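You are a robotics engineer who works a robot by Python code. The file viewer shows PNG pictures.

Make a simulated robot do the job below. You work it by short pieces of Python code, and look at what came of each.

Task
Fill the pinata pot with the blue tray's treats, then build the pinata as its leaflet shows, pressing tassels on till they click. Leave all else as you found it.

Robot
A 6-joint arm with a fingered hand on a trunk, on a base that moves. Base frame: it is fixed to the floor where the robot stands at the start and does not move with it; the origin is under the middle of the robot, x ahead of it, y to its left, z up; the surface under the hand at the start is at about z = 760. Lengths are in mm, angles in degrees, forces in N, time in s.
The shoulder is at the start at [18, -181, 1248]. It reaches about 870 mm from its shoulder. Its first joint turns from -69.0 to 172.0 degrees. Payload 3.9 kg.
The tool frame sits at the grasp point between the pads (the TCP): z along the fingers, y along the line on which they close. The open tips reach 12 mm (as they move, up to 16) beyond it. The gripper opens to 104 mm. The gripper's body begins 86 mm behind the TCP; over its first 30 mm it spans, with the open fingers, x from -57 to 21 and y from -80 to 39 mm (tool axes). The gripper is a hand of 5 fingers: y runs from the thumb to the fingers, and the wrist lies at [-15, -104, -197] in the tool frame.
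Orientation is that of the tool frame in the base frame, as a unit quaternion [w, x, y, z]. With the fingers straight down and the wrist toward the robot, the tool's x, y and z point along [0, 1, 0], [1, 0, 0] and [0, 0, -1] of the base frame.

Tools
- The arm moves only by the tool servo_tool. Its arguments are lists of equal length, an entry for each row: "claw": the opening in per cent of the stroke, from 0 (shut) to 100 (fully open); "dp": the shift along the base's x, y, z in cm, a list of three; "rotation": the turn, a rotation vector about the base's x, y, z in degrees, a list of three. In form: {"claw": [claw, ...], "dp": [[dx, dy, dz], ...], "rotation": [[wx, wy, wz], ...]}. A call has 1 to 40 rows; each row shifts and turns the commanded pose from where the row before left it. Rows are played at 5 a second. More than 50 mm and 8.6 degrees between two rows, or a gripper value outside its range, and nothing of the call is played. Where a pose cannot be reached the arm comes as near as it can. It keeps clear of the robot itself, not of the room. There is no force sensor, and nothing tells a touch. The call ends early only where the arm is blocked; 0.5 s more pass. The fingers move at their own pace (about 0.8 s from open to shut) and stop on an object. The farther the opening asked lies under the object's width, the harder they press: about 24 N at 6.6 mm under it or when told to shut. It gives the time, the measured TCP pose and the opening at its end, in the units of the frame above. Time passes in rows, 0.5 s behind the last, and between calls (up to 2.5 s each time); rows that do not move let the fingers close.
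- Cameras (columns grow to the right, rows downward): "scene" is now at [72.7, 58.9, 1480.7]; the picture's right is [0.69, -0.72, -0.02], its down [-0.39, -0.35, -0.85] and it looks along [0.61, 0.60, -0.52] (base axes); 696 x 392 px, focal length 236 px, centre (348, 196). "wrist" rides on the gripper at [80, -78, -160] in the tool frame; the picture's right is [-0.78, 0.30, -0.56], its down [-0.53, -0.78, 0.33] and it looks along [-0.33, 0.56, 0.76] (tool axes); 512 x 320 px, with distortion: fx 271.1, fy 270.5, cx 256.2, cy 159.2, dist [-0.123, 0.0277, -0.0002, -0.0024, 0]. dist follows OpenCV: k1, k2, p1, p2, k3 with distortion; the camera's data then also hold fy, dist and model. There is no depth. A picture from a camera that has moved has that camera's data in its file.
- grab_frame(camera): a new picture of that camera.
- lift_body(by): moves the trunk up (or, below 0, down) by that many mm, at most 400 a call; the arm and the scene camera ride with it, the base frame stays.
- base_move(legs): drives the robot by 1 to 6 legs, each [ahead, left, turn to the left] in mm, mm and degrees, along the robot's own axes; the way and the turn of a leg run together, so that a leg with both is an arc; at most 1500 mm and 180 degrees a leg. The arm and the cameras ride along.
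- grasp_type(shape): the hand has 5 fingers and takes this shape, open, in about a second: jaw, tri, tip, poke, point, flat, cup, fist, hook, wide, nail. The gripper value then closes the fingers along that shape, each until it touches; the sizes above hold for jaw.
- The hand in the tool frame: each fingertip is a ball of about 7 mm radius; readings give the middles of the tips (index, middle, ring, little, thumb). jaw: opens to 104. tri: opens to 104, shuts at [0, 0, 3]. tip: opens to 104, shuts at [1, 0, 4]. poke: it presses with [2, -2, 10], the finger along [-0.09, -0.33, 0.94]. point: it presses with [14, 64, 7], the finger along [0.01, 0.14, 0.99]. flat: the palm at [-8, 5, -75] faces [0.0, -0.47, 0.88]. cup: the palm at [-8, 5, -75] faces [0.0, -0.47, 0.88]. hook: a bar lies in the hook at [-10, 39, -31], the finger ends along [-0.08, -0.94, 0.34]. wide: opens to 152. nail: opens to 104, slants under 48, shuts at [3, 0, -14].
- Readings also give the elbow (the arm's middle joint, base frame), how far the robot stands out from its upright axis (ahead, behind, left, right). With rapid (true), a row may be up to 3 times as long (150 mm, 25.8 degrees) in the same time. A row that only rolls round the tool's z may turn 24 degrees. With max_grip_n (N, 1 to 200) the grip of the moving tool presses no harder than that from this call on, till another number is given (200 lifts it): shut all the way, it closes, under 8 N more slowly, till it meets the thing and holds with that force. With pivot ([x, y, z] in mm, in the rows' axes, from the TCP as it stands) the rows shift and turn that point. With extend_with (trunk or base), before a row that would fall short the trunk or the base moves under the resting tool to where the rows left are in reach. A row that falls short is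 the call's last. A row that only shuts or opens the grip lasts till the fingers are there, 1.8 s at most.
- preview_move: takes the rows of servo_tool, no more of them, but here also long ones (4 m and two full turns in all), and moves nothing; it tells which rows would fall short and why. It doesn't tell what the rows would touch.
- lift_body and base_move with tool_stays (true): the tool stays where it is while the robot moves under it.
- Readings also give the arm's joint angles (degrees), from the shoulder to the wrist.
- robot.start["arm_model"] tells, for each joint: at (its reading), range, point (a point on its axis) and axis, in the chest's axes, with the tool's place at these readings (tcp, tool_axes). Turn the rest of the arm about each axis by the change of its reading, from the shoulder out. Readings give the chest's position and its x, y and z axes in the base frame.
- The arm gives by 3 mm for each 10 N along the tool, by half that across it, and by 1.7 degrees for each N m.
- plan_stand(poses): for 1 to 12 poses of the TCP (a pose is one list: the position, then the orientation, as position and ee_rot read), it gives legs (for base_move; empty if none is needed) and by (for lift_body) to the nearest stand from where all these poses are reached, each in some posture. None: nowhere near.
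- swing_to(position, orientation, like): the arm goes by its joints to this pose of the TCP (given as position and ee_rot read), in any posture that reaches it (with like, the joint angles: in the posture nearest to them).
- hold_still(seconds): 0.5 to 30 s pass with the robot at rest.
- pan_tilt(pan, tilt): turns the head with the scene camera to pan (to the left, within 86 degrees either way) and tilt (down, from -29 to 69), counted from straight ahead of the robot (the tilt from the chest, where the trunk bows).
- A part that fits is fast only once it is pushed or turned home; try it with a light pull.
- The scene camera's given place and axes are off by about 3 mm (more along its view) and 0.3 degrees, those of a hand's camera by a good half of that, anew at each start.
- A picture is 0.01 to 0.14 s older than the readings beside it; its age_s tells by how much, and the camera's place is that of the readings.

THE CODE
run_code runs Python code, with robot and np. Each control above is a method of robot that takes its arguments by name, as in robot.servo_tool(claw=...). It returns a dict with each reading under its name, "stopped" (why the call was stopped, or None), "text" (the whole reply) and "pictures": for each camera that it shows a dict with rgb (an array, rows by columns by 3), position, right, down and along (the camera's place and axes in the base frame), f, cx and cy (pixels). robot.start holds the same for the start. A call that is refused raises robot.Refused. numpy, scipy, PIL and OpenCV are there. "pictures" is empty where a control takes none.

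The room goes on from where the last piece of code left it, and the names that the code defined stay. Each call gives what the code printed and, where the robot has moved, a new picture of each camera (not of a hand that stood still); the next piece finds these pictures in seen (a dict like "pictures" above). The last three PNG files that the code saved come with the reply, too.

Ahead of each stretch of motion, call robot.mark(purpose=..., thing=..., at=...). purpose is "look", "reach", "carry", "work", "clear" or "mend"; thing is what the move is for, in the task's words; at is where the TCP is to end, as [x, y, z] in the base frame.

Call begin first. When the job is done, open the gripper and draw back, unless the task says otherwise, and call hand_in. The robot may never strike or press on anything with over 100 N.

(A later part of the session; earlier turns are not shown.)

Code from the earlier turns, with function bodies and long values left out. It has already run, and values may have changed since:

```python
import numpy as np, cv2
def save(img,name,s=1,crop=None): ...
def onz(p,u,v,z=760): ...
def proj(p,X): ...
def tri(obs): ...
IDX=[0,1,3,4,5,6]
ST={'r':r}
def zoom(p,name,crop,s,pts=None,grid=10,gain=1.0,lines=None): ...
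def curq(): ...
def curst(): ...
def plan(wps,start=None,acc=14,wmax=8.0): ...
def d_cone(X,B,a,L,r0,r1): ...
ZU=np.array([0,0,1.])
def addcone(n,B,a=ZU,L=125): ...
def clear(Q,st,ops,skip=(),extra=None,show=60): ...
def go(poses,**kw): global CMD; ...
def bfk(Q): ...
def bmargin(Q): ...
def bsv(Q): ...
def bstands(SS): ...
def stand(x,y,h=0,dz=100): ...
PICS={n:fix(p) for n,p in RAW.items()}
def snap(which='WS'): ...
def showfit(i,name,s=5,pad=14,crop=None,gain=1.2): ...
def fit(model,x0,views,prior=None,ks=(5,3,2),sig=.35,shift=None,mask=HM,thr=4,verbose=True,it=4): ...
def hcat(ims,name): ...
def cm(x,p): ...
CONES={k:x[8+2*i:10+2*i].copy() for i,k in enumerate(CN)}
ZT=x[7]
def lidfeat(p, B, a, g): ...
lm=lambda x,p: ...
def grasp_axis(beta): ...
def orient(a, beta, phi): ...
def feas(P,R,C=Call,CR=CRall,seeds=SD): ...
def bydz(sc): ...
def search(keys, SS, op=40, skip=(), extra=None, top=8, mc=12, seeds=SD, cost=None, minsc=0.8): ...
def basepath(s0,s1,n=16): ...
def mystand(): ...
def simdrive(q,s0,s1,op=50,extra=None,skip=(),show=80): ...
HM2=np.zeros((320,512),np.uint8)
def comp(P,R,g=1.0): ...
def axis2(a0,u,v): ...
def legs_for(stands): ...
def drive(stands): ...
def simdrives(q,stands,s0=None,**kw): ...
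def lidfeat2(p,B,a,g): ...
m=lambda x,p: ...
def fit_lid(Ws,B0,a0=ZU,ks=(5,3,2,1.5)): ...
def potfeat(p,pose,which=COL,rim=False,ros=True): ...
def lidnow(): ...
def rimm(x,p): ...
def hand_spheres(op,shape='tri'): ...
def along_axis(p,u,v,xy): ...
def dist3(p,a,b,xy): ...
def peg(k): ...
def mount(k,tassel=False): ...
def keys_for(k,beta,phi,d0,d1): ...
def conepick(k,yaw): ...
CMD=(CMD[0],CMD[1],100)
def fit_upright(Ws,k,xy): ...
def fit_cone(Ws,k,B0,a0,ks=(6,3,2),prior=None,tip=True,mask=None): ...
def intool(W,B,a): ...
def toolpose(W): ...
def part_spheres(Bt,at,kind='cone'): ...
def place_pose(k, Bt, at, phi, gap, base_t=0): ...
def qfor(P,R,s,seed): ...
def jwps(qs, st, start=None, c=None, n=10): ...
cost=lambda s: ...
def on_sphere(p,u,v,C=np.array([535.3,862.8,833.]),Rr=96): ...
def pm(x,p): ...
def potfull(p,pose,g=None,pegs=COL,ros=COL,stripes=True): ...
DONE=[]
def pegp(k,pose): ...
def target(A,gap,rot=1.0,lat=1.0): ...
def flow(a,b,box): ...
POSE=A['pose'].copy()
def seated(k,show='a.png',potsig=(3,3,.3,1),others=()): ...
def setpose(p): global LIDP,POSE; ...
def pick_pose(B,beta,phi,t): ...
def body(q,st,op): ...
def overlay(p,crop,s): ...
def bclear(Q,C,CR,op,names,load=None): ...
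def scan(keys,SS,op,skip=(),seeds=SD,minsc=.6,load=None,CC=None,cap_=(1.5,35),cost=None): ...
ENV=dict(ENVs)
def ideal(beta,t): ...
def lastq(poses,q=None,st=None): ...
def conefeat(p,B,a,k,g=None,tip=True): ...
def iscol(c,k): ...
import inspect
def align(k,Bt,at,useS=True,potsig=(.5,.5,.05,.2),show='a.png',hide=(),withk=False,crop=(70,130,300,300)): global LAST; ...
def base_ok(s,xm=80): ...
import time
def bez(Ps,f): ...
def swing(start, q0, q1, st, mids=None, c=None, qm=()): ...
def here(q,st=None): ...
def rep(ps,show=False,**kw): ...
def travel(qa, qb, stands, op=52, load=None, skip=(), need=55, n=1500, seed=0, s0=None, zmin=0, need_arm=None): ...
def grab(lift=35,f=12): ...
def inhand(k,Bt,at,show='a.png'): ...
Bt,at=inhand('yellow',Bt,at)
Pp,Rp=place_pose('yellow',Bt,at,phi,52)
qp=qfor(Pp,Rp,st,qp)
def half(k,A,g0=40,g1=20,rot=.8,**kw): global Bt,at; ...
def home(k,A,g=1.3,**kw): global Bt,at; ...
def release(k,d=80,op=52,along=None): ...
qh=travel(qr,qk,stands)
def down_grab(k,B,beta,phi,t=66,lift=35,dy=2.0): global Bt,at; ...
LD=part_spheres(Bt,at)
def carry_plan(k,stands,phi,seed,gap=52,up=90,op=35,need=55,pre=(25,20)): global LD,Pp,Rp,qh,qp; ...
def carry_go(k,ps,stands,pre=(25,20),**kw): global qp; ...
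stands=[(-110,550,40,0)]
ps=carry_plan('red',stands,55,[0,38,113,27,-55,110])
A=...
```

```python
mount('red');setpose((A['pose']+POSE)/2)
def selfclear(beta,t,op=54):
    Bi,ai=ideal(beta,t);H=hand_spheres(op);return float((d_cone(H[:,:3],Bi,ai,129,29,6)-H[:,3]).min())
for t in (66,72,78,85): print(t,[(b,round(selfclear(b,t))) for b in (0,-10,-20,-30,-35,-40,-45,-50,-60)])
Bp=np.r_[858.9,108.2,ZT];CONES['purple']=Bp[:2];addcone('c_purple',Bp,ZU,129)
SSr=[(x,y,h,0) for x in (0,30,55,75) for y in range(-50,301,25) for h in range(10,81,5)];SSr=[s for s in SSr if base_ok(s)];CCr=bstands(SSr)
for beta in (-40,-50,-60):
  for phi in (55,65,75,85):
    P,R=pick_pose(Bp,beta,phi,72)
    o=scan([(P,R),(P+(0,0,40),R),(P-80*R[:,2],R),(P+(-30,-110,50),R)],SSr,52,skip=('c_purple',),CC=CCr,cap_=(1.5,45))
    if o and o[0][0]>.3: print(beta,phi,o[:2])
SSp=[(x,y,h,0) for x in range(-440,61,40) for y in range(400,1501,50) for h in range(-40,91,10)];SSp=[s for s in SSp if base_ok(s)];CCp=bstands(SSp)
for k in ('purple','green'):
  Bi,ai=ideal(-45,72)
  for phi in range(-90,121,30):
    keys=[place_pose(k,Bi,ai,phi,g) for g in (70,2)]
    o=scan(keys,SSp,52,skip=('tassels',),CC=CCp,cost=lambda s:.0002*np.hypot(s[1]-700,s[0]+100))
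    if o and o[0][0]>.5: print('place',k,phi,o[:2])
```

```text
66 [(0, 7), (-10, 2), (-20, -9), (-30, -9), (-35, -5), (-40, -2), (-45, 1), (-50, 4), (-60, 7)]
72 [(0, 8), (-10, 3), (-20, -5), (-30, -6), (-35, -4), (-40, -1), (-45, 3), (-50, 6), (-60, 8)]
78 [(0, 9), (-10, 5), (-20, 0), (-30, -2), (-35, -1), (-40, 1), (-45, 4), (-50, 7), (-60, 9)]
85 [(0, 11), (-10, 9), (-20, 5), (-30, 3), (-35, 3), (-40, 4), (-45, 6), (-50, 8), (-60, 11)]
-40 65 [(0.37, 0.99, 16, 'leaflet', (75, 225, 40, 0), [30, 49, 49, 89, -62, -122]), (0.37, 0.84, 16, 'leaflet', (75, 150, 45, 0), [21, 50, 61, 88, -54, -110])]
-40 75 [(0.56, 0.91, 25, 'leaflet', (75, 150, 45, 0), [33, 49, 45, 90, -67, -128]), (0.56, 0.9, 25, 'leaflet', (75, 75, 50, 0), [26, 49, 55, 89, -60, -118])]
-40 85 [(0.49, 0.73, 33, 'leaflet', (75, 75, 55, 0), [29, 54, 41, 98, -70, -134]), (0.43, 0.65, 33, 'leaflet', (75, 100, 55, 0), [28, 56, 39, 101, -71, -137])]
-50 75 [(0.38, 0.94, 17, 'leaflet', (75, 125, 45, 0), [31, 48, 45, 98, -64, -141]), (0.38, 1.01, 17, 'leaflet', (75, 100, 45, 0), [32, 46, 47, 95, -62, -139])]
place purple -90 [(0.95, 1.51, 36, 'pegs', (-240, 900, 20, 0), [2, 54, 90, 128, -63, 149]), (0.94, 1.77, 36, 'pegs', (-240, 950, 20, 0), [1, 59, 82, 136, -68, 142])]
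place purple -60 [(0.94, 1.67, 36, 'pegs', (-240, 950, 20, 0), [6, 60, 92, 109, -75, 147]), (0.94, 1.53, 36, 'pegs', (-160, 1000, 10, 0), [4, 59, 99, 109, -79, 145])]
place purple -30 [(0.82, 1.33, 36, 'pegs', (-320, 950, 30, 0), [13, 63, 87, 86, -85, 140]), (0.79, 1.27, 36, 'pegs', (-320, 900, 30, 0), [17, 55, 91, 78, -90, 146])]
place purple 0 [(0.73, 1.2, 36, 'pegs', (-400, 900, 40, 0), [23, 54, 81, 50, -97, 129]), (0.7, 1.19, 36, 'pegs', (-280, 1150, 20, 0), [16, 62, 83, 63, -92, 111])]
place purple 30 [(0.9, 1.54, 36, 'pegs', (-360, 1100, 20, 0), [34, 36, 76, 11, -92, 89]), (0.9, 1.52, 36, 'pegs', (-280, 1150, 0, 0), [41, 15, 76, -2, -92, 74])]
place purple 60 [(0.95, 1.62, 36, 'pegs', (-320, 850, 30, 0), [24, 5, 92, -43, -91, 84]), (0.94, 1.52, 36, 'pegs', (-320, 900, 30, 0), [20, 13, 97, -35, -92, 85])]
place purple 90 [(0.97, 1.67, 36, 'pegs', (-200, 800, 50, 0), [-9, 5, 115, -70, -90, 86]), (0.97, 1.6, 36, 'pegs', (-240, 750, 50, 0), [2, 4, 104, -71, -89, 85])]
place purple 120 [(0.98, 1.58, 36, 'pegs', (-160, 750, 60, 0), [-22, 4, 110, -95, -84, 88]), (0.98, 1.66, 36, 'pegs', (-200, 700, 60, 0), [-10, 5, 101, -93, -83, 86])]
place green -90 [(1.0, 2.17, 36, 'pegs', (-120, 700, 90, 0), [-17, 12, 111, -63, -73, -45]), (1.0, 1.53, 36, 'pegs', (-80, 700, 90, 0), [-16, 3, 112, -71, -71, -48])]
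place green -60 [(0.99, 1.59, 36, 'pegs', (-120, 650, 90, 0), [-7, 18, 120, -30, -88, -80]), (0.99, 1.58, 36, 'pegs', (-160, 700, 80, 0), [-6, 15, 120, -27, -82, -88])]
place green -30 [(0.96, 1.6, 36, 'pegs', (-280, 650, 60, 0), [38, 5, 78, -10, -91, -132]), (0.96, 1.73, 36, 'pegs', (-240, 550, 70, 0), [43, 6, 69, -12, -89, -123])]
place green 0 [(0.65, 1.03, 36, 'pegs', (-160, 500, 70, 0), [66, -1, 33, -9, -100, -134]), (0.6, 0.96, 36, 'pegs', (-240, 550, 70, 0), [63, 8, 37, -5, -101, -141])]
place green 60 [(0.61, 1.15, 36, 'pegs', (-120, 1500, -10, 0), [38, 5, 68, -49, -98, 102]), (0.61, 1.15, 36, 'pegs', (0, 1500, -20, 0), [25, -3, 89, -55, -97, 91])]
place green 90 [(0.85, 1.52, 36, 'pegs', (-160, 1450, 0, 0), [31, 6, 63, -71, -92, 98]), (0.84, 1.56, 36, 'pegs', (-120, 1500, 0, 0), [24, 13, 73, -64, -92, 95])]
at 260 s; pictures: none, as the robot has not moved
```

```python
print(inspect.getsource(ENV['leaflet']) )
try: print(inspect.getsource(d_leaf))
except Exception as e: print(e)
for beta,phi,S1 in ((-45,75,(70,85,48,0)),(-45,80,(75,85,52,0)),(-50,78,(75,85,50,0))):
    P,R=pick_pose(Bp,beta,phi,76);q=qfor(P,R,S1,np.array([23,50,0,56,95,-57,-126.]))
    print(beta,phi,base_ok(S1),q[IDX].round(),bsv(q[None]),'ztool',R[:,2].round(2),'ytool',R[:,1].round(2),clear([q],stand(*S1),54,show=70))
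    for off in ((0,0,60),(0,0,120),-60*R[:,2],(0,-60,40),(0,-60,80),(-20,-90,70),(-60,-150,70),(-150,-200,90)):
        try:
            q2=qfor(P+off,R,S1,q);print('   ',np.round(off),q2[IDX].round(),bsv(q2[None]),clear([q2],stand(*S1),54,show=70))
        except AssertionError: print('   ',off,'x')
```

```text
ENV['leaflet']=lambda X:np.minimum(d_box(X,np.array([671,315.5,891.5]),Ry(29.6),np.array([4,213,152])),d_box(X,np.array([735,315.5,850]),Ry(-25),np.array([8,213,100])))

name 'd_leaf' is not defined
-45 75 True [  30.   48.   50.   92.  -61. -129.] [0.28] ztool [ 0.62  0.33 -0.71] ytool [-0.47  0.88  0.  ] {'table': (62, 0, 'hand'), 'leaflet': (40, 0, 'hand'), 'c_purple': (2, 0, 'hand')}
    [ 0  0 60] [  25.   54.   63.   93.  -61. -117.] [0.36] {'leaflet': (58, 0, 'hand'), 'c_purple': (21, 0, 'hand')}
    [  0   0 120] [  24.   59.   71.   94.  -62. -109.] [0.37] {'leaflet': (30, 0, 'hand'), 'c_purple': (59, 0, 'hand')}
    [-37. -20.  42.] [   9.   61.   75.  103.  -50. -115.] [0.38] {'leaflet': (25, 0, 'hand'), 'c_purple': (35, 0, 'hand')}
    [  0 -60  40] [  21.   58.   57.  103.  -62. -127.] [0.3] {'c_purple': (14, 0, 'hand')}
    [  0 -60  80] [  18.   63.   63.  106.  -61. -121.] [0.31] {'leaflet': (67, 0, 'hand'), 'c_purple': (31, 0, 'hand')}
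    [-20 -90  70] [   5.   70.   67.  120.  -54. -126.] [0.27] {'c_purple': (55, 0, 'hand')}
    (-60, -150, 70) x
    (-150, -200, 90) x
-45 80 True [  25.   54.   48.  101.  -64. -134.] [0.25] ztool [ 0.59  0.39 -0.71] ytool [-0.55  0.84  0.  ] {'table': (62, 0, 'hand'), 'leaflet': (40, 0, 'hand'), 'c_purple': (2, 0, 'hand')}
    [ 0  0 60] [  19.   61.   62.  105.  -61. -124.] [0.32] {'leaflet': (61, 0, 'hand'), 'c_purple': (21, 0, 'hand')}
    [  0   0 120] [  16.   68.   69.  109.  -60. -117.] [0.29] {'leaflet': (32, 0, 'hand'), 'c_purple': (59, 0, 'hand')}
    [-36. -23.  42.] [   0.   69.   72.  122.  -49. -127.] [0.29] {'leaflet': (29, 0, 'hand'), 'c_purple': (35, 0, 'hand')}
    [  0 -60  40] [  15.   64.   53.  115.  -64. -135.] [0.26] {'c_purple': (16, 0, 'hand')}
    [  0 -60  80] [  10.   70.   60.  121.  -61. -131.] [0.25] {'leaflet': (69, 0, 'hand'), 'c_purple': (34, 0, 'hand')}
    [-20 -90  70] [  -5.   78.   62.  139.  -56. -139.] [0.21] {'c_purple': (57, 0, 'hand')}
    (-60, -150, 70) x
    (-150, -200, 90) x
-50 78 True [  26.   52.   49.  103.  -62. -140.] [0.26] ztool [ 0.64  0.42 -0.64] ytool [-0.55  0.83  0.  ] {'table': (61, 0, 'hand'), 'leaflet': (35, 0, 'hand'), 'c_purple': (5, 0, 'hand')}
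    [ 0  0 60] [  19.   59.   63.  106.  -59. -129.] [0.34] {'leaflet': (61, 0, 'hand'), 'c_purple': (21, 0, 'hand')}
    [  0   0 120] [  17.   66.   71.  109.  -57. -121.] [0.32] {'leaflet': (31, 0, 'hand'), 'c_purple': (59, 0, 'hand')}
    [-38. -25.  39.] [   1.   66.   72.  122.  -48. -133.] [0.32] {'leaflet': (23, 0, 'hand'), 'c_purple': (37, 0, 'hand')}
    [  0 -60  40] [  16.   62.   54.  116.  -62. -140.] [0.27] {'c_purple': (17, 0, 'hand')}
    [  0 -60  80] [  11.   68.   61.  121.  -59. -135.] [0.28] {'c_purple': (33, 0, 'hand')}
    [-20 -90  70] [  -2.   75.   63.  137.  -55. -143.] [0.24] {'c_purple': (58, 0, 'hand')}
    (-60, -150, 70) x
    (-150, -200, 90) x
at 260 s; pictures: none, as the robot has not moved
```

```python
from math import comb
def route(qa,qb,st,op=52,load=None,skip=(),need=45,n=260,its=9,seed=0,N=16,init=None,svmin=.24,verbose=True,sg0=14):
    rng=np.random.default_rng(seed);names=[k for k in ENV if k not in skip];f=np.linspace(0,1,N)
    Bz=np.array([comb(3,i)*f**i*(1-f)**(3-i) for i in range(4)]).T
    mu=np.array([qa+(qb-qa)/3,qa+2*(qb-qa)/3]) if init is None else np.array(init);sg=np.ones((2,7))*sg0;sg[:,2]=0
    def cl_(Q):
        m=len(Q);return bclear(Q,np.tile(st[0],(m,1)),np.tile(st[1],(m,1,1)),op,names,load)[0]
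    e=cl_(np.array([qa,qb]));nd=np.minimum(need,np.minimum(e[0]+f*160,e[1]+(1-f)*160))
    svn=np.minimum(svmin,np.minimum(bsv(qa[None])+f*.3,bsv(qb[None])+(1-f)*.3));best=(1e9,)
    for it in range(its):
        X=mu+rng.normal(size=(n,2,7))*sg;X[0]=mu
        if best[0]<1e9: X[1]=best[1]
        Q=np.einsum('tk,nkj->ntj',Bz,np.concatenate([np.tile(qa,(n,1,1)),X,np.tile(qb,(n,1,1))],1));Qf=Q.reshape(-1,7)
        p,R,_,_=bfk(Qf);p=p.reshape(n,N,3);R=R.reshape(n,N,3,3)
        L=np.linalg.norm(np.diff(p,axis=1),axis=2).sum(1)+2.5*np.degrees(np.arccos(np.clip((np.einsum('ntij,ntij->nt',R[:,1:],R[:,:-1])-1)/2,-1,1))).sum(1)+.3*np.abs(np.diff(Q,axis=1)).sum((1,2))
        cl=cl_(Qf).reshape(n,N);sv=bsv(Qf).reshape(n,N);mg=bmargin(Qf).reshape(n,N)
        c=L+12*np.clip(nd-cl,0,999).max(1)+2*np.clip(nd-cl,0,999).sum(1)+3000*np.clip(svn-sv,0,9).max(1)+30*np.clip(10-mg,0,99).max(1)+30*np.clip(-4-Q[:,:,1],0,99).max(1)
        j=np.argsort(c);el=X[j[:n//8]];mu=el.mean(0);sg=.65*el.std(0)+.35*sg
        if c[j[0]]<best[0]: best=(c[j[0]],X[j[0]],L[j[0]],cl[j[0]],sv[j[0]].min())
    if verbose: print('route cost %.0f len %.0f sv %.2f'%(best[0],best[2],best[4]),'clear',best[3].round())
    return list(best[1])
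beta,phi=-47,75;S1=(70,85,48,0);tg=76
Pk,Rk=pick_pose(Bp,beta,phi,tg);qk=qfor(Pk,Rk,S1,np.array([23,50,0,56,95,-57,-126.]))
qpre=qfor(Pk+(0,-40,85),Rk,S1,qk);print(qpre[IDX].round(),clear([qpre],stand(*S1),54,show=70))
s0,s1,qr=release('red',78);st=curst()
stands=[(-110,130,45,0),S1]
t0=time.time()
qh=travel(qr,qpre,stands);simdrives(qh,stands,op=52)
qm=route(qh,qpre,stand(*S1));print(time.time()-t0)
Ph,Rh=here(qh,stand(*S1))
ps2=plan(swing((Ph,Rh,52),qh,qpre,stand(*S1),qm=qm),start=(Ph,Rh,52));Q=rep(ps2,True,q=qh,st=stand(*S1))
```

```text
[  19.   62.   65.  105.  -59. -121.] {'leaflet': (56, 0, 'hand'), 'c_purple': (24, 0, 'hand')}
travel [ 21.  63. 104.  65. -61.  40.] cost 1050 clear 56 sv 0.31 here [ 583.  568. 1086.] there [ 761.  196. 1086.]
drive {} maxx -110 legs 556 tcp end [ 585.95  205.13 1086.25]
drive {'leaflet': (46, 'hand')} maxx 70 legs 389 tcp end [ 761.07  196.45 1086.25]
route cost 596 len 596 sv 0.31 clear [56. 54. 53. 52. 51. 50. 52. 55. 59. 65. 69. 60. 51. 46. 36. 24.]
31.23243737220764
rows 17 ikerr 0.0002 margin 41 maxdq 14 qend [  19.   62.   65.  105.  -59. -121.] clear {'leaflet': (44, 2, 'hand'), 'c_purple': (24, 16, 'hand')}
  sv min 0.32 j2 min 61
[[ 764  195 1087   21   62  103   65  -61   38]
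 [ 771  192 1087   22   62  101   66  -61   32]
 [ 783  185 1086   24   61   98   67  -61   23]
 [ 798  176 1079   26   61   94   70  -61   10]
 [ 812  164 1067   27   61   90   74  -61   -3]
 [ 824  151 1050   27   61   85   79  -60  -17]
 [ 834  136 1030   27   61   81   84  -60  -30]
 [ 841  122 1010   26   61   77   88  -59  -43]
 [ 847  109  992   25   62   74   92  -58  -56]
 [ 851   98  976   24   62   72   95  -58  -67]
 [ 853   89  963   23   62   70   98  -58  -78]
 [ 855   81  952   22   62   68  100  -58  -88]
 [ 857   75  942   21   62   67  102  -58  -98]
 [ 857   71  934   20   62   66  103  -59 -108]
 [ 857   69  928   19   62   66  104  -59 -115]
 [ 857   68  925   19   62   65  105  -59 -119]
 [ 857   67  924   19   62   65  105  -59 -121]]
at 260 s; pictures: none, as the robot has not moved
```

```python
qa2=qpre.copy();qa2[[1,3]]=[55,90]
qh=travel(qa2,qpre,stands,need=60);simdrives(qh,stands,op=52)
qm1=route(qr,qh,st,need=70)
ps=[s0]+plan([dict(p=s1[0],b=12)]+swing(s1,qr,qh,st,qm=qm1),start=s0);rep(ps,True)
qm=route(qh,qpre,stand(*S1),need=55,n=150,its=6)
Ph,Rh=here(qh,stand(*S1))
ps2=plan(swing((Ph,Rh,52),qh,qpre,stand(*S1),qm=qm),start=(Ph,Rh,52));Q=rep(ps2,True,q=qh,st=stand(*S1))
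```

```text
travel [  21.   72.   87.  119.  -57. -120.] cost 470 clear 61 sv 0.28 here [ 618.  536. 1103.] there [ 801.  169. 1103.]
drive {} maxx -110 legs 556 tcp end [ 623.94  175.72 1102.98]
drive {'leaflet': (61, 'hand')} maxx 70 legs 389 tcp end [ 800.54  169.07 1102.98]
route cost 829 len 829 sv 0.28 clear [ 27.  41.  58.  76.  95. 112. 116. 119. 123. 130. 138. 141. 134. 128. 124. 125.]
rows 30 ikerr 0.0002 margin 32 maxdq 10 qend [  21.   72.   87.  119.  -57. -120.] clear {'pegs': (32, 0, 'hand'), 'c_red': (7, 0, 'hand')}
  sv min 0.28 j2 min 18
[[ 523  701  904   13   18  101   18  -62  102]
 [ 522  692  908   11   20  103   19  -62  103]
 [ 520  671  918    9   24  107   22  -62  105]
 [ 516  637  934    3   34  112   27  -60  111]
 [ 523  626  947    3   39  112   31  -59  106]
 [ 531  621  958    4   42  111   35  -58   98]
 [ 539  617  969    6   45  110   38  -58   90]
 [ 545  612  980    7   48  109   42  -57   82]
 [ 552  606  991    9   50  108   45  -57   73]
 [ 558  601 1002   10   52  107   49  -56   64]
 [ 563  596 1012   12   54  106   53  -56   55]
 [ 568  591 1022   13   56  105   57  -55   46]
 [ 573  586 1031   14   58  104   61  -55   36]
 [ 577  581 1039   16   60  103   65  -54   27]
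 [ 581  576 1047   17   61  102   70  -54   17]
 [ 585  572 1054   18   62  101   74  -54    7]
 [ 589  569 1059   19   63  100   78  -54   -3]
 [ 592  565 1065   20   64   98   82  -53  -13]
 [ 596  562 1069   21   65   97   86  -53  -24]
 [ 599  559 1073   21   66   96   90  -54  -34]
 [ 602  556 1077   22   66   95   94  -54  -44]
 [ 606  554 1080   22   67   94   97  -54  -54]
 [ 609  551 1083   22   68   93  101  -54  -65]
 [ 612  549 1086   22   68   91  104  -55  -75]
 [ 614  546 1090   22   69   90  108  -55  -85]
 [ 617  544 1093   22   70   89  111  -56  -95]
 [ 619  541 1097   22   71   88  114  -56 -105]
 [ 620  539 1100   22   72   87  117  -57 -113]
 [ 621  538 1103   21   72   87  119  -57 -118]
 [ 621  537 1103   21   72   87  119  -57 -120]]
route cost 354 len 354 sv 0.25 clear [69. 62. 58. 58. 60. 63. 67. 70. 72. 72. 69. 63. 56. 46. 43. 24.]
rows 10 ikerr 0.0001 margin 46 maxdq 5 qend [  19.   62.   65.  105.  -59. -121.] clear {'leaflet': (41, 6, 'hand'), 'c_purple': (24, 9, 'hand')}
  sv min 0.25 j2 min 62
[[ 801  168 1099   21   72   87  118  -58 -119]
 [ 803  162 1090   22   71   86  116  -59 -115]
 [ 815  138 1087   22   73   84  114  -61 -112]
 [ 836  103 1085   23   74   79  113  -64 -113]
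 [ 854   79 1060   23   73   74  112  -64 -116]
 [ 862   69 1021   21   70   71  110  -63 -118]
 [ 863   66  981   20   67   68  108  -61 -120]
 [ 860   67  950   19   64   67  106  -60 -120]
 [ 858   67  931   19   63   66  105  -60 -121]
 [ 857   67  924   19   62   65  105  -59 -121]]
at 260 s; pictures: none, as the robot has not moved
```

```python
robot.mark(purpose='clear',thing='red cone',at=[float(v) for v in s1[0]])
go(ps[:4])
pose,W,S=seated('red');DONE.append('red');setpose((pose+POSE)/2)
```

```text
t 261.8 at [515.3 636.  933.8] err [-0.87 -1.02 -0.05] rot [-0.06  0.11 -0.26] grip 54.2
n/med px [(123, 0.24), (124, 0.16)]
gap 3.9 lat [-0.72 -0.1  -0.38] el 25.6 az -95.8 sd [0.73 0.89 0.57 0.16 0.26] pot [535.81 859.99  -0.06  23.84]
at 262 s; pictures: scene, wrist, a.png
```

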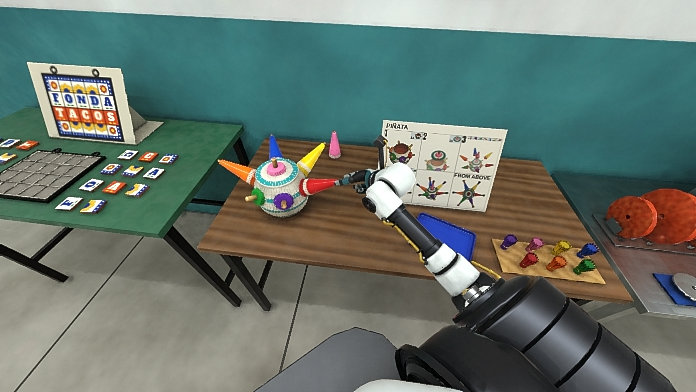

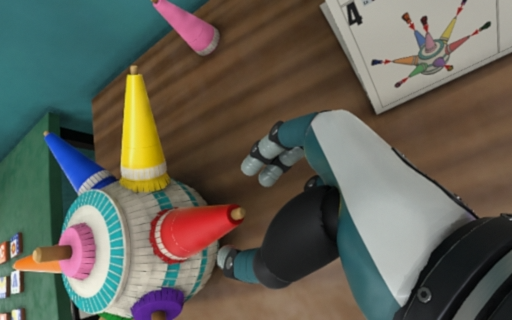

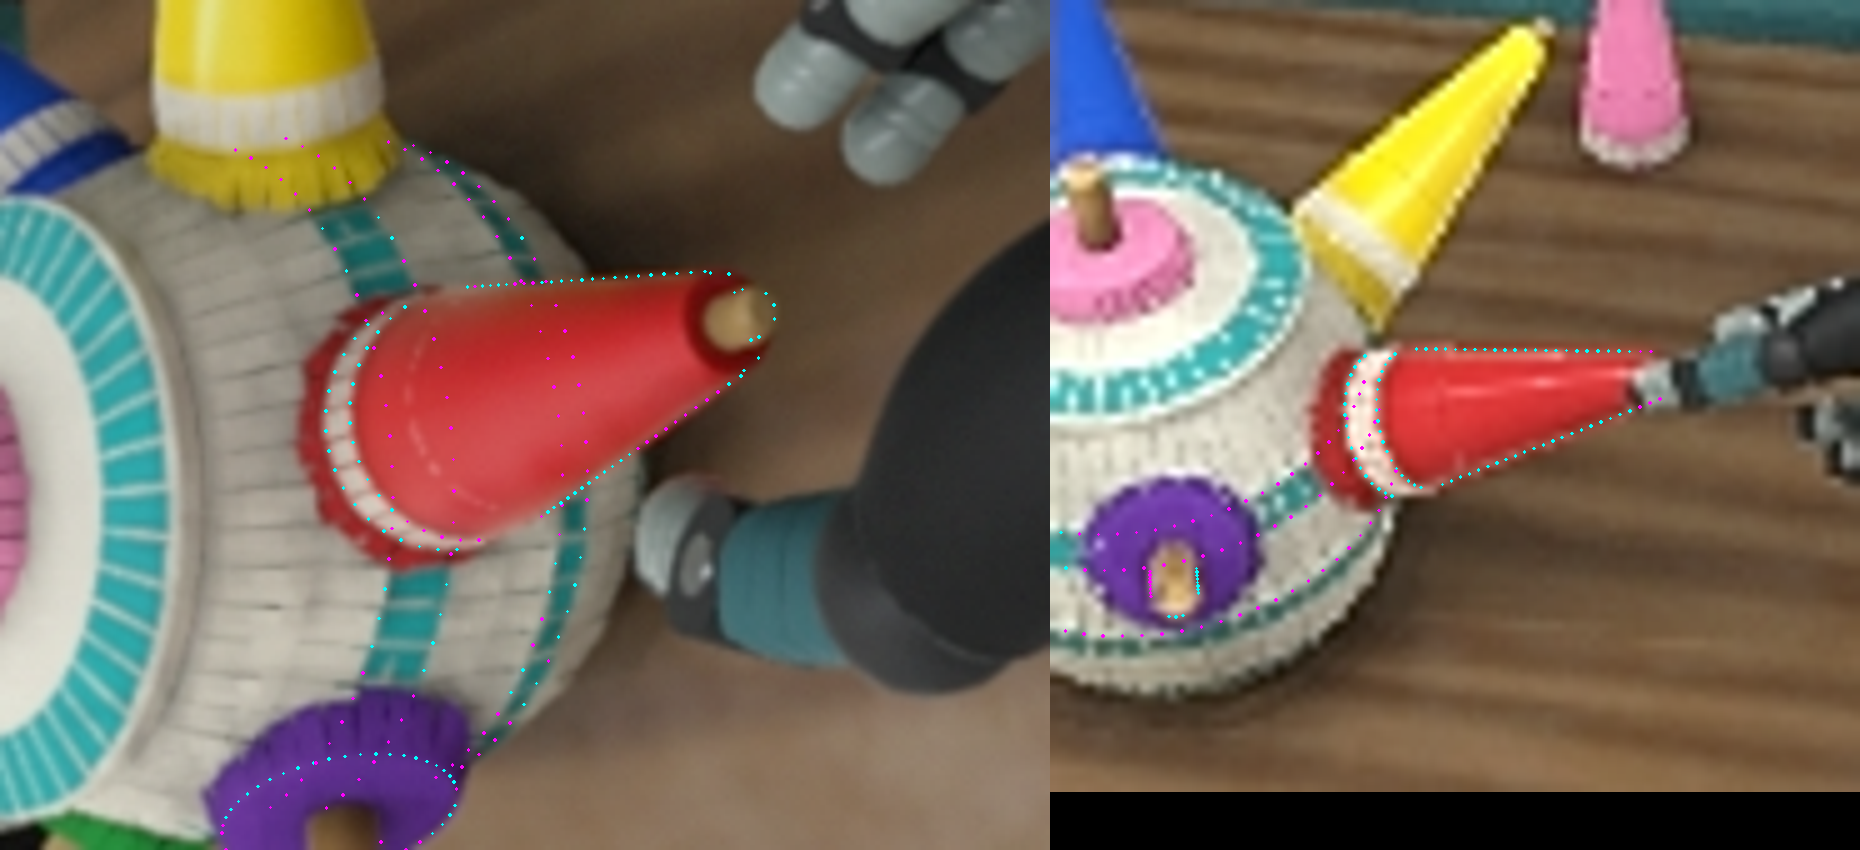

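```python
robot.mark(purpose='reach',thing='purple cone',at=[float(v) for v in Pk])
simdrives(qh,[S1],op=52)
go(ps[4:])
m={}
for s in basepath(mystand(),S1):
    for k_,v in clear([curq()],stand(*s),54,show=200).items(): m[k_]=min(m.get(k_,999),v[0])
print(m);assert min(m.values())>45
drive([S1[:3]])
W,S=snap();save(W['rgb'],'w.png',2)
```

```text
drive {'leaflet': (61, 'hand')} maxx 70 legs 389 tcp end [ 800.54  169.07 1102.98]
t 267.4 at [ 621.6  535.8 1102.9] err [ 0.53 -1.28 -0.53] rot [0.36 0.05 0.14] grip 54.2
{'leaflet': 65, 'c_red': 193, 'wall': 127}
base [75.5, 85.1, 48.5] tcp [801.6, 174.2, 1103.9] t 272.0 grip 54.2
at 272 s; pictures: scene, wrist, w.png
```

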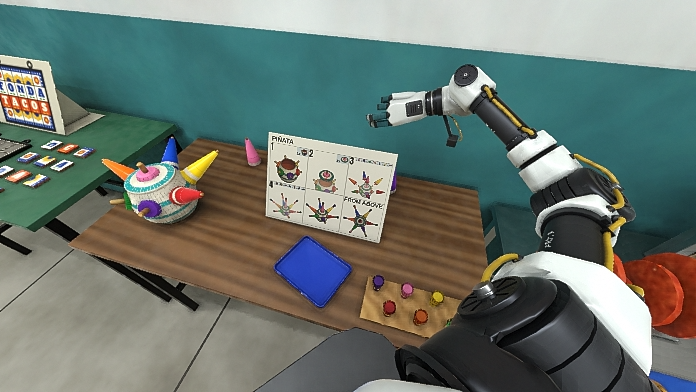

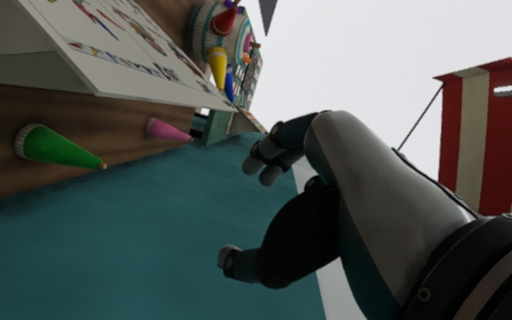

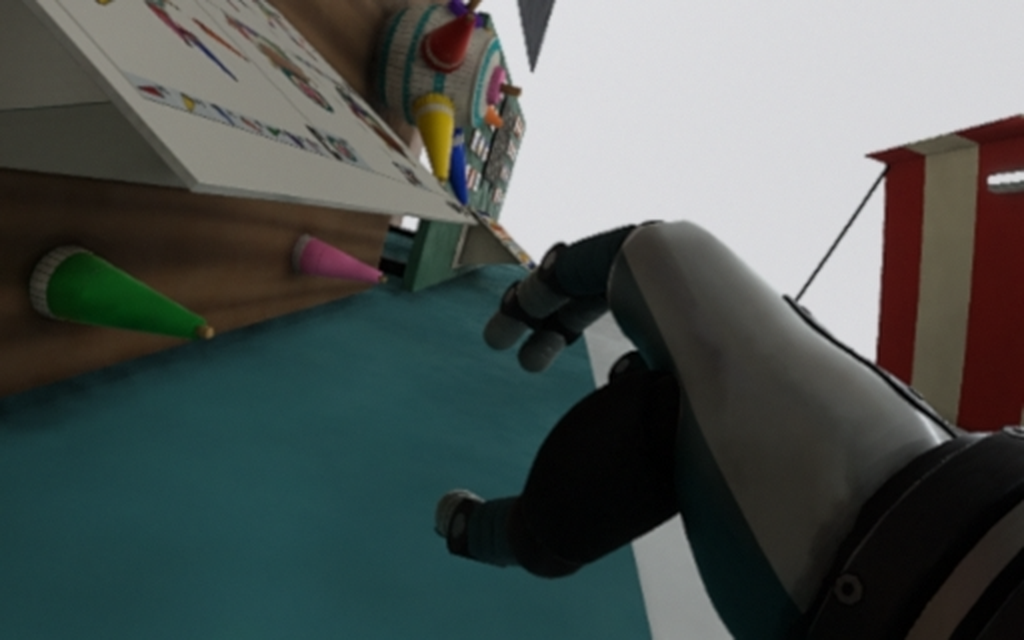

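```python
print(onz(W,104,166,ZT+127),onz(W,29,141,ZT+5))
g0=onz(W,104,166,ZT+127)[:2]
Bg=fit_upright([W],'green',g0);print('green',Bg);WG=W
showfit(0,'a.png',6,gain=1.8)
pts=proj(W,np.array([[744,103,1024],[744,528,1024],[784,103,761],[784,528,761],[595,103,761],[595,528,761]],float));print(pts)
zoom(W,'b.png',(0,0,260,200),5,pts=pts,gain=1.8)
print(onz(W,96,94.5,1024),onz(W,237,111,1024),tri([(W,96,94.5),(S,398.5,154)]) if False else '')
```

```text
[866.04 338.14 887.77] [864.42 328.36 765.77]
n/med px [(77, 0.17)]
green [865.21 337.3  760.86]
[[   93.29    91.6 ]
 [  238.77   112.25]
 [ -739.35   -50.18]
 [  115.22    95.98]
 [-3346.99 -3029.8 ]
 [  136.7      6.26]]
[ 745.14  105.22 1024.  ] [ 742.17  502.79 1024.  ]
at 272 s; pictures: a.png, b.png
```

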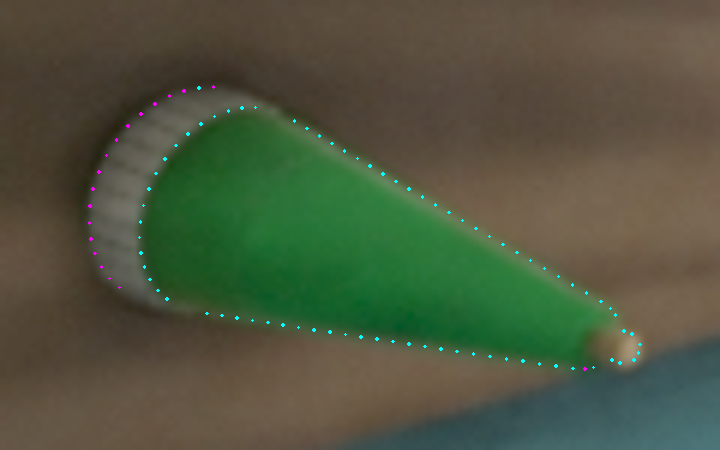

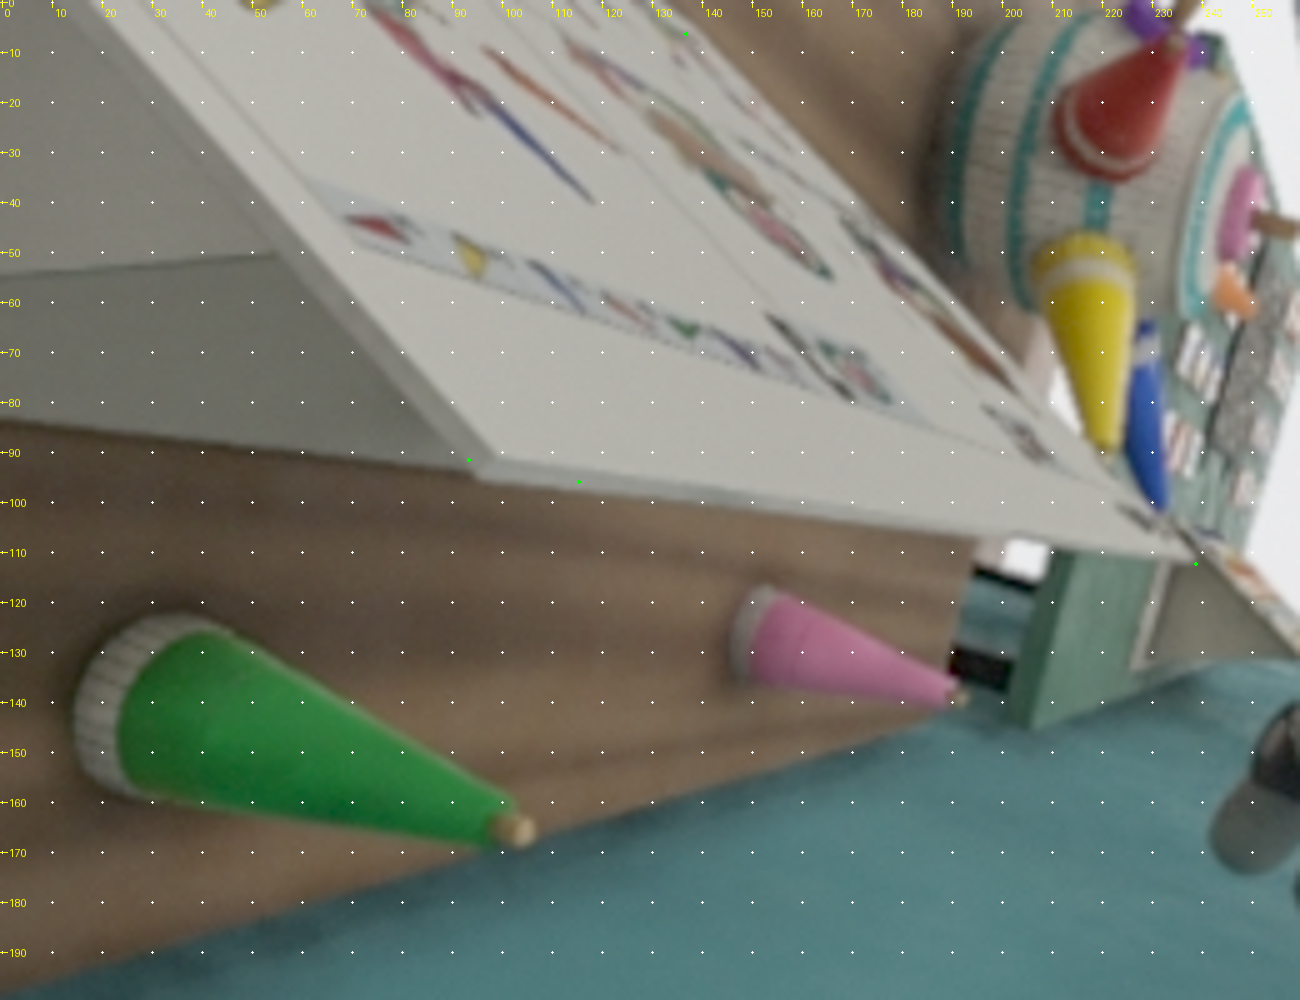

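```python
print([onz(W,*uv,763).round() for uv in ((0,54.5),(55,50),(0,83),(90,93))])
Bg[2]=ZT;CONES['green']=Bg[:2];addcone('c_green',Bg,ZU,129)
st=curst();q0=curq();qk=qfor(Pk,Rk,st,qk);qpre=qfor(Pk+(0,-35,80),Rk,st,qk)
qm=route(q0,qpre,st,need=62,n=150,its=7)
ps=plan(swing(CMD,q0,qpre,st,qm=qm));ps[-1]=(Pk+(0,-35,80),Rk,52);Q=rep(ps,True)
```

```text
[array([751., 271., 763.]), array([727., 350., 763.]), array([785., 276., 763.]), array([784., 446., 763.])]
route cost 364 len 364 sv 0.26 clear [70. 70. 72. 74. 77. 80. 82. 83. 83. 79. 72. 64. 51. 40. 43. 19.]
rows 9 ikerr 0.0002 margin 45 maxdq 6 qend [  17.   62.   67.  106.  -58. -121.] clear {'leaflet': (38, 5, 'hand'), 'c_purple': (19, 8, 'hand')}
  sv min 0.27 j2 min 62
[[ 803  168 1104   22   73   86  119  -60 -119]
 [ 810  150 1104   25   72   82  117  -65 -116]
 [ 832  120 1100   26   73   77  117  -67 -115]
 [ 855   97 1071   24   73   73  116  -64 -117]
 [ 865   85 1029   21   70   71  114  -61 -119]
 [ 866   78  986   19   67   69  111  -59 -120]
 [ 862   75  950   18   65   68  108  -58 -120]
 [ 858   73  928   17   63   67  106  -58 -120]
 [ 857   72  919   17   62   67  106  -58 -121]]
at 272 s; pictures: none, as the robot has not moved
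```

```python
go(ps)
W,S=snap()
B=fit_upright([W],'purple',Bp[:2]);print(B);showfit(0,'a.png',4,gain=1.5)
print('green',fit_upright([WG,W],'green',Bg[:2]))
```

```text
t 274.5 at [855.6  70.9 918.7] err [-1.38 -1.23 -0.12] rot [ 0.18  0.32 -0.12] grip 54.2
n/med px [(88, 0.16)]
[858.72 111.72 760.95]
n/med px [(77, 0.24), (68, 0.28)]
green [865.62 337.87 760.35]
at 275 s; pictures: scene, wrist, a.png
```

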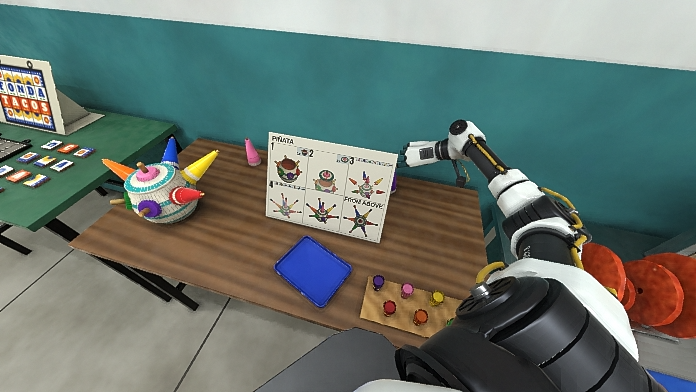

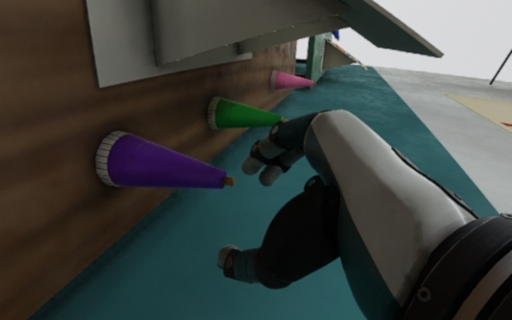

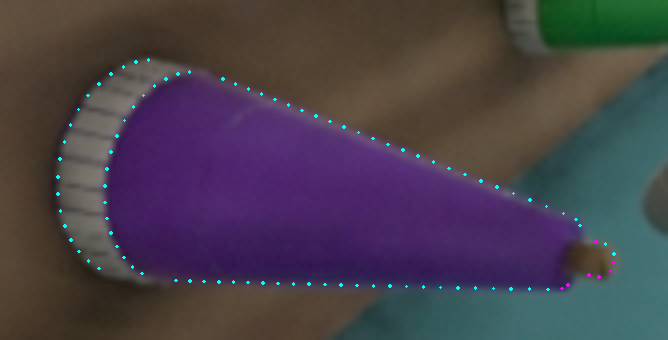

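```python
old=[p for n,p in PICS.items() if n.startswith('W') and np.linalg.norm(p['tcp'][0][:2]-[668,-70])<5 and p['tcp'][0][2]>800][:2]
print([p['name'] for p in old])
B=fit_upright(old+[W],'purple',B[:2]);print(B)
Bp=np.r_[B[:2],ZT];addcone('c_purple',Bp,ZU,129)
Pk,Rk=pick_pose(Bp,beta,phi,tg);Pk=Pk+1.5*Rk[:,1]
for mid in (-38*Rk[:,2],(0,0,45),-22*Rk[:,2]+(0,0,25)):
    ps=plan([dict(p=Pk+mid,R=Rk,b=15,v=25),dict(p=Pk,v=15)]);Q=rep(ps)
    print([clear([q],curst(),54)['c_purple'][0] for q in Q])
```

```text
Traceback (most recent call last):
  File "code158", line 1, in <module>
    old=[p for n,p in PICS.items() if n.startswith('W') and np.linalg.norm(p['tcp'][0][:2]-[668,-70])<5 and p['tcp'][0][2]>800][:2]
                                                                           ~^^^^^^^
KeyError: 'tcp'
at 275 s; pictures: none, as the robot has not moved
```

```python
old=[p for n,p in PICS.items() if n.startswith('W') and 'tcp' in p and np.linalg.norm(p['tcp'][0][:2]-[668,-70])<5 and p['tcp'][0][2]>800][:2]
print([p['name'] for p in old])
B=fit_upright(old+[W],'purple',B[:2]);print(B)
Bp=np.r_[B[:2],ZT];addcone('c_purple',Bp,ZU,129)
Pk,Rk=pick_pose(Bp,beta,phi,tg);Pk=Pk+1.5*Rk[:,1]
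for mid in (-38*Rk[:,2],np.array((0,0,45)),-22*Rk[:,2]+(0,0,25)):
    ps=plan([dict(p=Pk+mid,R=Rk,b=15,v=25),dict(p=Pk,v=15)]);Q=rep(ps)
    print([clear([q],curst(),54)['c_purple'][0] for q in Q])
```

```text
['W87', 'W88']
n/med px [(94, 0.47), (94, 0.41), (64, 0.28)]
[856.57 108.06 761.51]
rows 6 ikerr 0.0002 margin 43 maxdq 6 qend [  25.   50.   55.   96.  -58. -129.] clear {'leaflet': (29, 3, 'hand'), 'c_purple': (4, 5, 'hand')}
  sv min 0.32 j2 min 50
[14, 12, 20, 17, 10, 4]
rows 6 ikerr 0.0001 margin 43 maxdq 4 qend [  25.   50.   55.   96.  -58. -129.] clear {'leaflet': (36, 5, 'hand'), 'c_purple': (4, 5, 'hand')}
  sv min 0.32 j2 min 50
[12, 12, 18, 14, 6, 4]
rows 6 ikerr 0.0002 margin 43 maxdq 5 qend [  25.   50.   55.   96.  -58. -129.] clear {'leaflet': (36, 5, 'hand'), 'c_purple': (4, 5, 'hand')}
  sv min 0.32 j2 min 50
[13, 13, 19, 15, 8, 4]
at 275 s; pictures: none, as the robot has not moved
```

```python
Bp=np.r_[858.6,111.2,ZT];addcone('c_purple',Bp,ZU,129)
Pk,Rk=pick_pose(Bp,beta,phi,tg);Pk=Pk+1.5*Rk[:,1]
ps=plan([dict(p=Pk-22*Rk[:,2]+(0,0,25),R=Rk,b=15,v=25),dict(p=Pk,v=15)]);Q=rep(ps);print([clear([q],curst(),54)['c_purple'][0] for q in Q])
go(ps);W=snap('W')
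def centred(k,W,B,t):
    B2,a,sd=fit_cone([W],k,B,ZU,tip=False,mask=HM2,ks=(8,6,3,2),prior=lambda B_,a_:np.r_[(B_[2]-ZT)/1,np.degrees(a_[:2])/1.5])
    b,c=intool(W,B2,a);print('base',B2,a.round(3).tolist(),'grasp in tool',b+t*c);showfit(0,'a.png',4,crop=(100,100,340,320),gain=1.5);return b,c
Bt,at=centred('purple',W,Bp,tg)
```

```text
rows 6 ikerr 0.0002 margin 43 maxdq 5 qend [  26.   49.   54.   95.  -59. -129.] clear {'leaflet': (37, 5, 'hand'), 'c_purple': (4, 5, 'hand')}
  sv min 0.31 j2 min 49
[15, 13, 19, 15, 8, 4]
t 276.2 at [854.8 111.4 838.3] err [-1.15 -0.04 -0.52] rot [0.13 0.15 0.1 ] grip 54.2
n/med px [(61, 0.21)]
base [860.03 112.38 761.29] [0.007, 0.006, 1.0] grasp in tool [-3.04 -3.59  6.3 ]
at 276 s; pictures: scene, wrist, a.png
```

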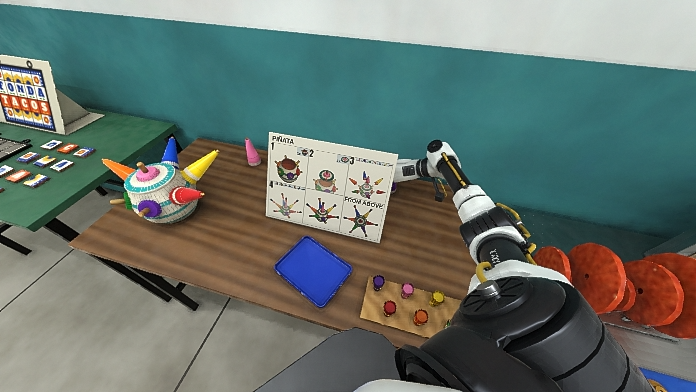

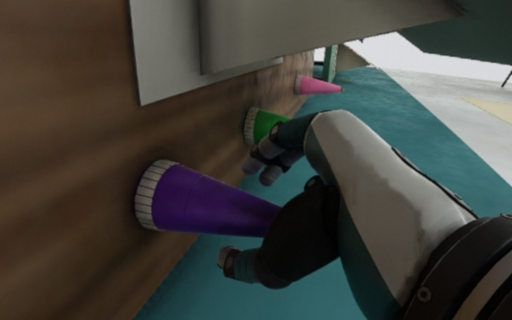

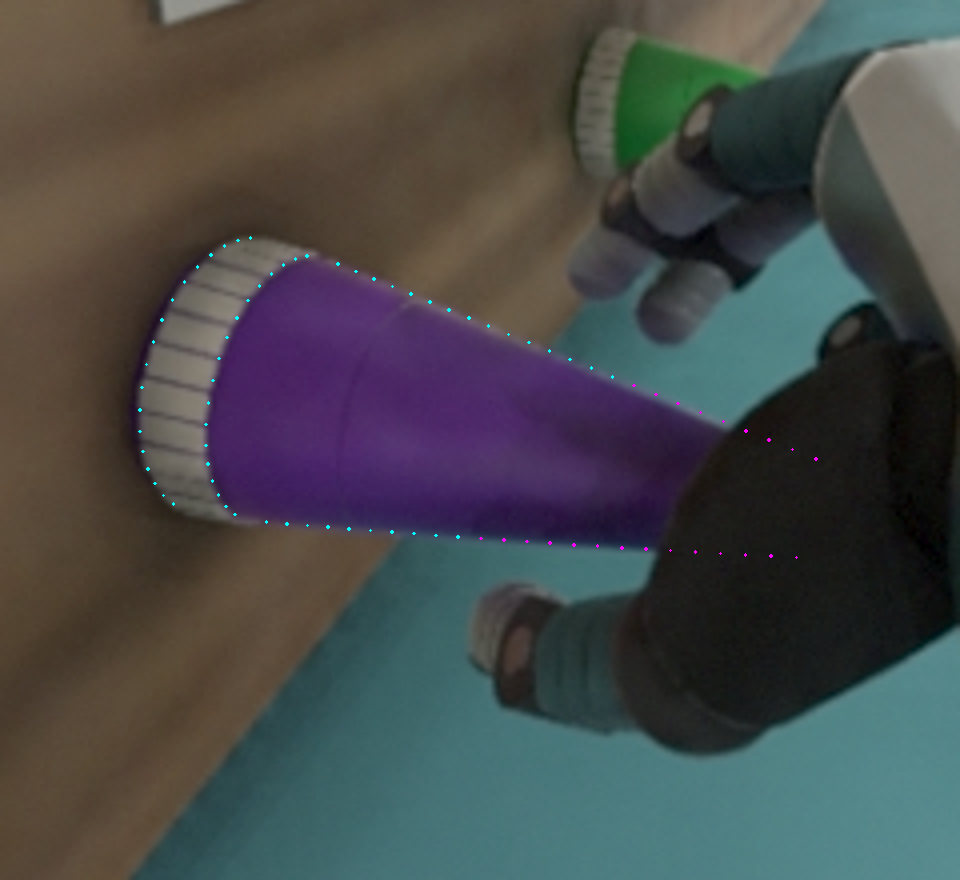

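```python
def nudge(t,want=(0,-2,3.)):
    global Bt
    g=Bt+t*at-np.array(want);g=g-(g@at)*at;P,R,c=CMD;Bt=Bt-g;return (P+R@g,R,c)
def grab2(first,lift=35,f=12,d=ZU):
    P,R,_=first
    go([first,(P,R,0),(P,R,0)]+plan([dict(p=P+lift*np.array(d),v=14)],start=(P,R,0)),max_grip_n=f)
    print(ST['r']['fingertips'])
robot.mark(purpose='carry',thing='purple cone onto its peg',at=[float(v) for v in peg('purple')[0]+78*peg('purple')[1]])
grab2(nudge(tg));ENV.pop('c_purple')
Bt,at=inhand('purple',Bt,at)
```

```text
t 279.3 at [861.1 111.4 874.3] err [ 0.45 -0.84  0.51] rot [0.24 0.34 0.02] grip 25.0
[[8.7, 19.5, 4.6], [-8.9, 17.3, 4.6], [-26.1, -5.6, -66.1], [-36.9, -6.9, -69.6], [0.2, -23.5, 2.7]]
n/med px [(66, 0.24)]
in tool [54.88 -2.27 55.47] [-0.75, -0.008, -0.662] world axis [0.032, 0.004, 0.999] sd [0.4  0.49 0.44 0.64 0.47]
at 279 s; pictures: scene, wrist, a.png
```

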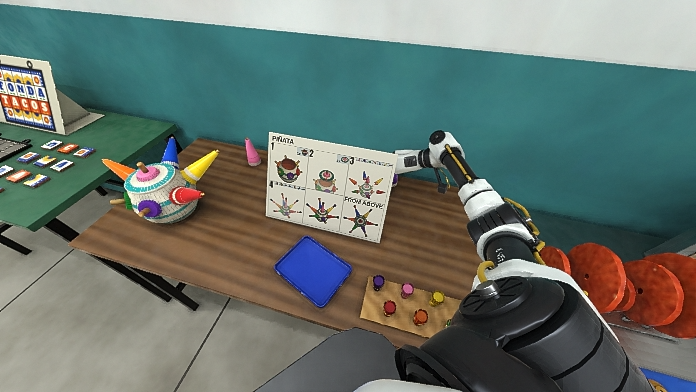

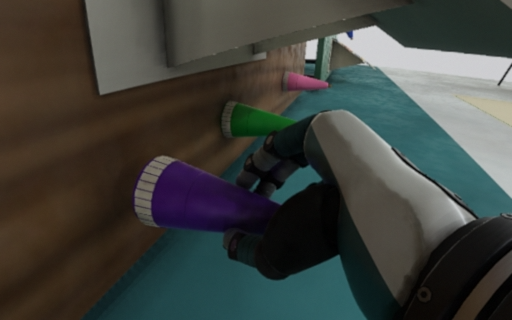

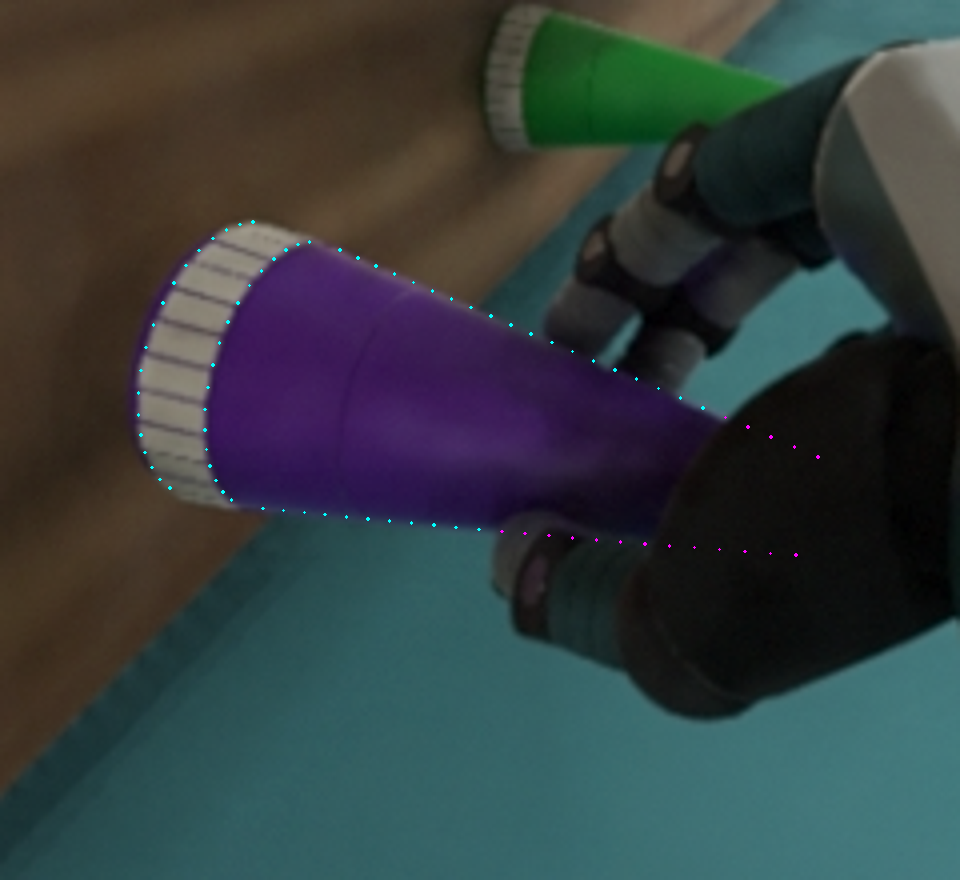

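```python
LD=part_spheres(Bt,at);st=curst();q0=curq()
SS=[(x,y,h,0) for x in range(-400,-119,20) for y in range(550,1001,25) for h in (20,30,40,50)];CC=bstands(SS)
for phi in (45,60,75,90,105):
    keys=[place_pose('purple',Bt,at,phi,g) for g in (90,2)]
    print(phi,scan(keys,SS,52,skip=('tassels',),CC=CC,cost=lambda s:.0002*np.hypot(s[0]+200,s[1]-750))[:3])
print(robot.start['arm_model'] if 0 else [j['range'] for j in robot.start['arm_model']['joints']] if 'joints' in robot.start['arm_model'] else robot.start['arm_model'].keys())
```

```text
45 [(0.94, 1.49, 39, 'pegs', (-380, 900, 20, 0), [40, 5, 75, -31, -92, 82]), (0.94, 1.49, 39, 'pegs', (-380, 925, 20, 0), [39, 8, 77, -28, -93, 81]), (0.94, 1.5, 39, 'pegs', (-380, 975, 20, 0), [37, 15, 79, -21, -92, 80])]
60 [(0.96, 1.57, 39, 'pegs', (-360, 825, 30, 0), [31, 3, 84, -46, -91, 81]), (0.96, 1.54, 39, 'pegs', (-360, 850, 30, 0), [29, 7, 87, -43, -92, 80]), (0.96, 1.63, 39, 'pegs', (-380, 825, 30, 0), [34, 5, 79, -45, -90, 82])]
75 [(0.98, 1.5, 39, 'pegs', (-280, 800, 40, 0), [12, 3, 104, -60, -92, 78]), (0.98, 1.52, 39, 'pegs', (-300, 800, 40, 0), [14, 6, 100, -58, -92, 79]), (0.98, 1.59, 39, 'pegs', (-320, 775, 40, 0), [19, 4, 93, -59, -91, 80])]
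90 [(0.99, 1.53, 39, 'pegs', (-240, 775, 50, 0), [-2, 5, 110, -71, -92, 80]), (0.99, 1.58, 39, 'pegs', (-260, 750, 50, 0), [4, 5, 104, -72, -91, 80]), (0.98, 1.5, 39, 'pegs', (-260, 775, 50, 0), [0, 8, 108, -68, -93, 80])]
105 [(0.99, 1.69, 39, 'pegs', (-240, 775, 50, 0), [-7, 5, 107, -82, -83, 81]), (0.99, 1.51, 39, 'pegs', (-200, 800, 50, 0), [-15, 3, 114, -85, -82, 82]), (0.99, 1.74, 39, 'pegs', (-220, 800, 50, 0), [-13, 6, 112, -82, -83, 82])]
dict_keys(['at', 'range', 'point', 'axis', 'slides', 'tcp', 'tool_axes'])
at 279 s; pictures: none, as the robot has not moved
```

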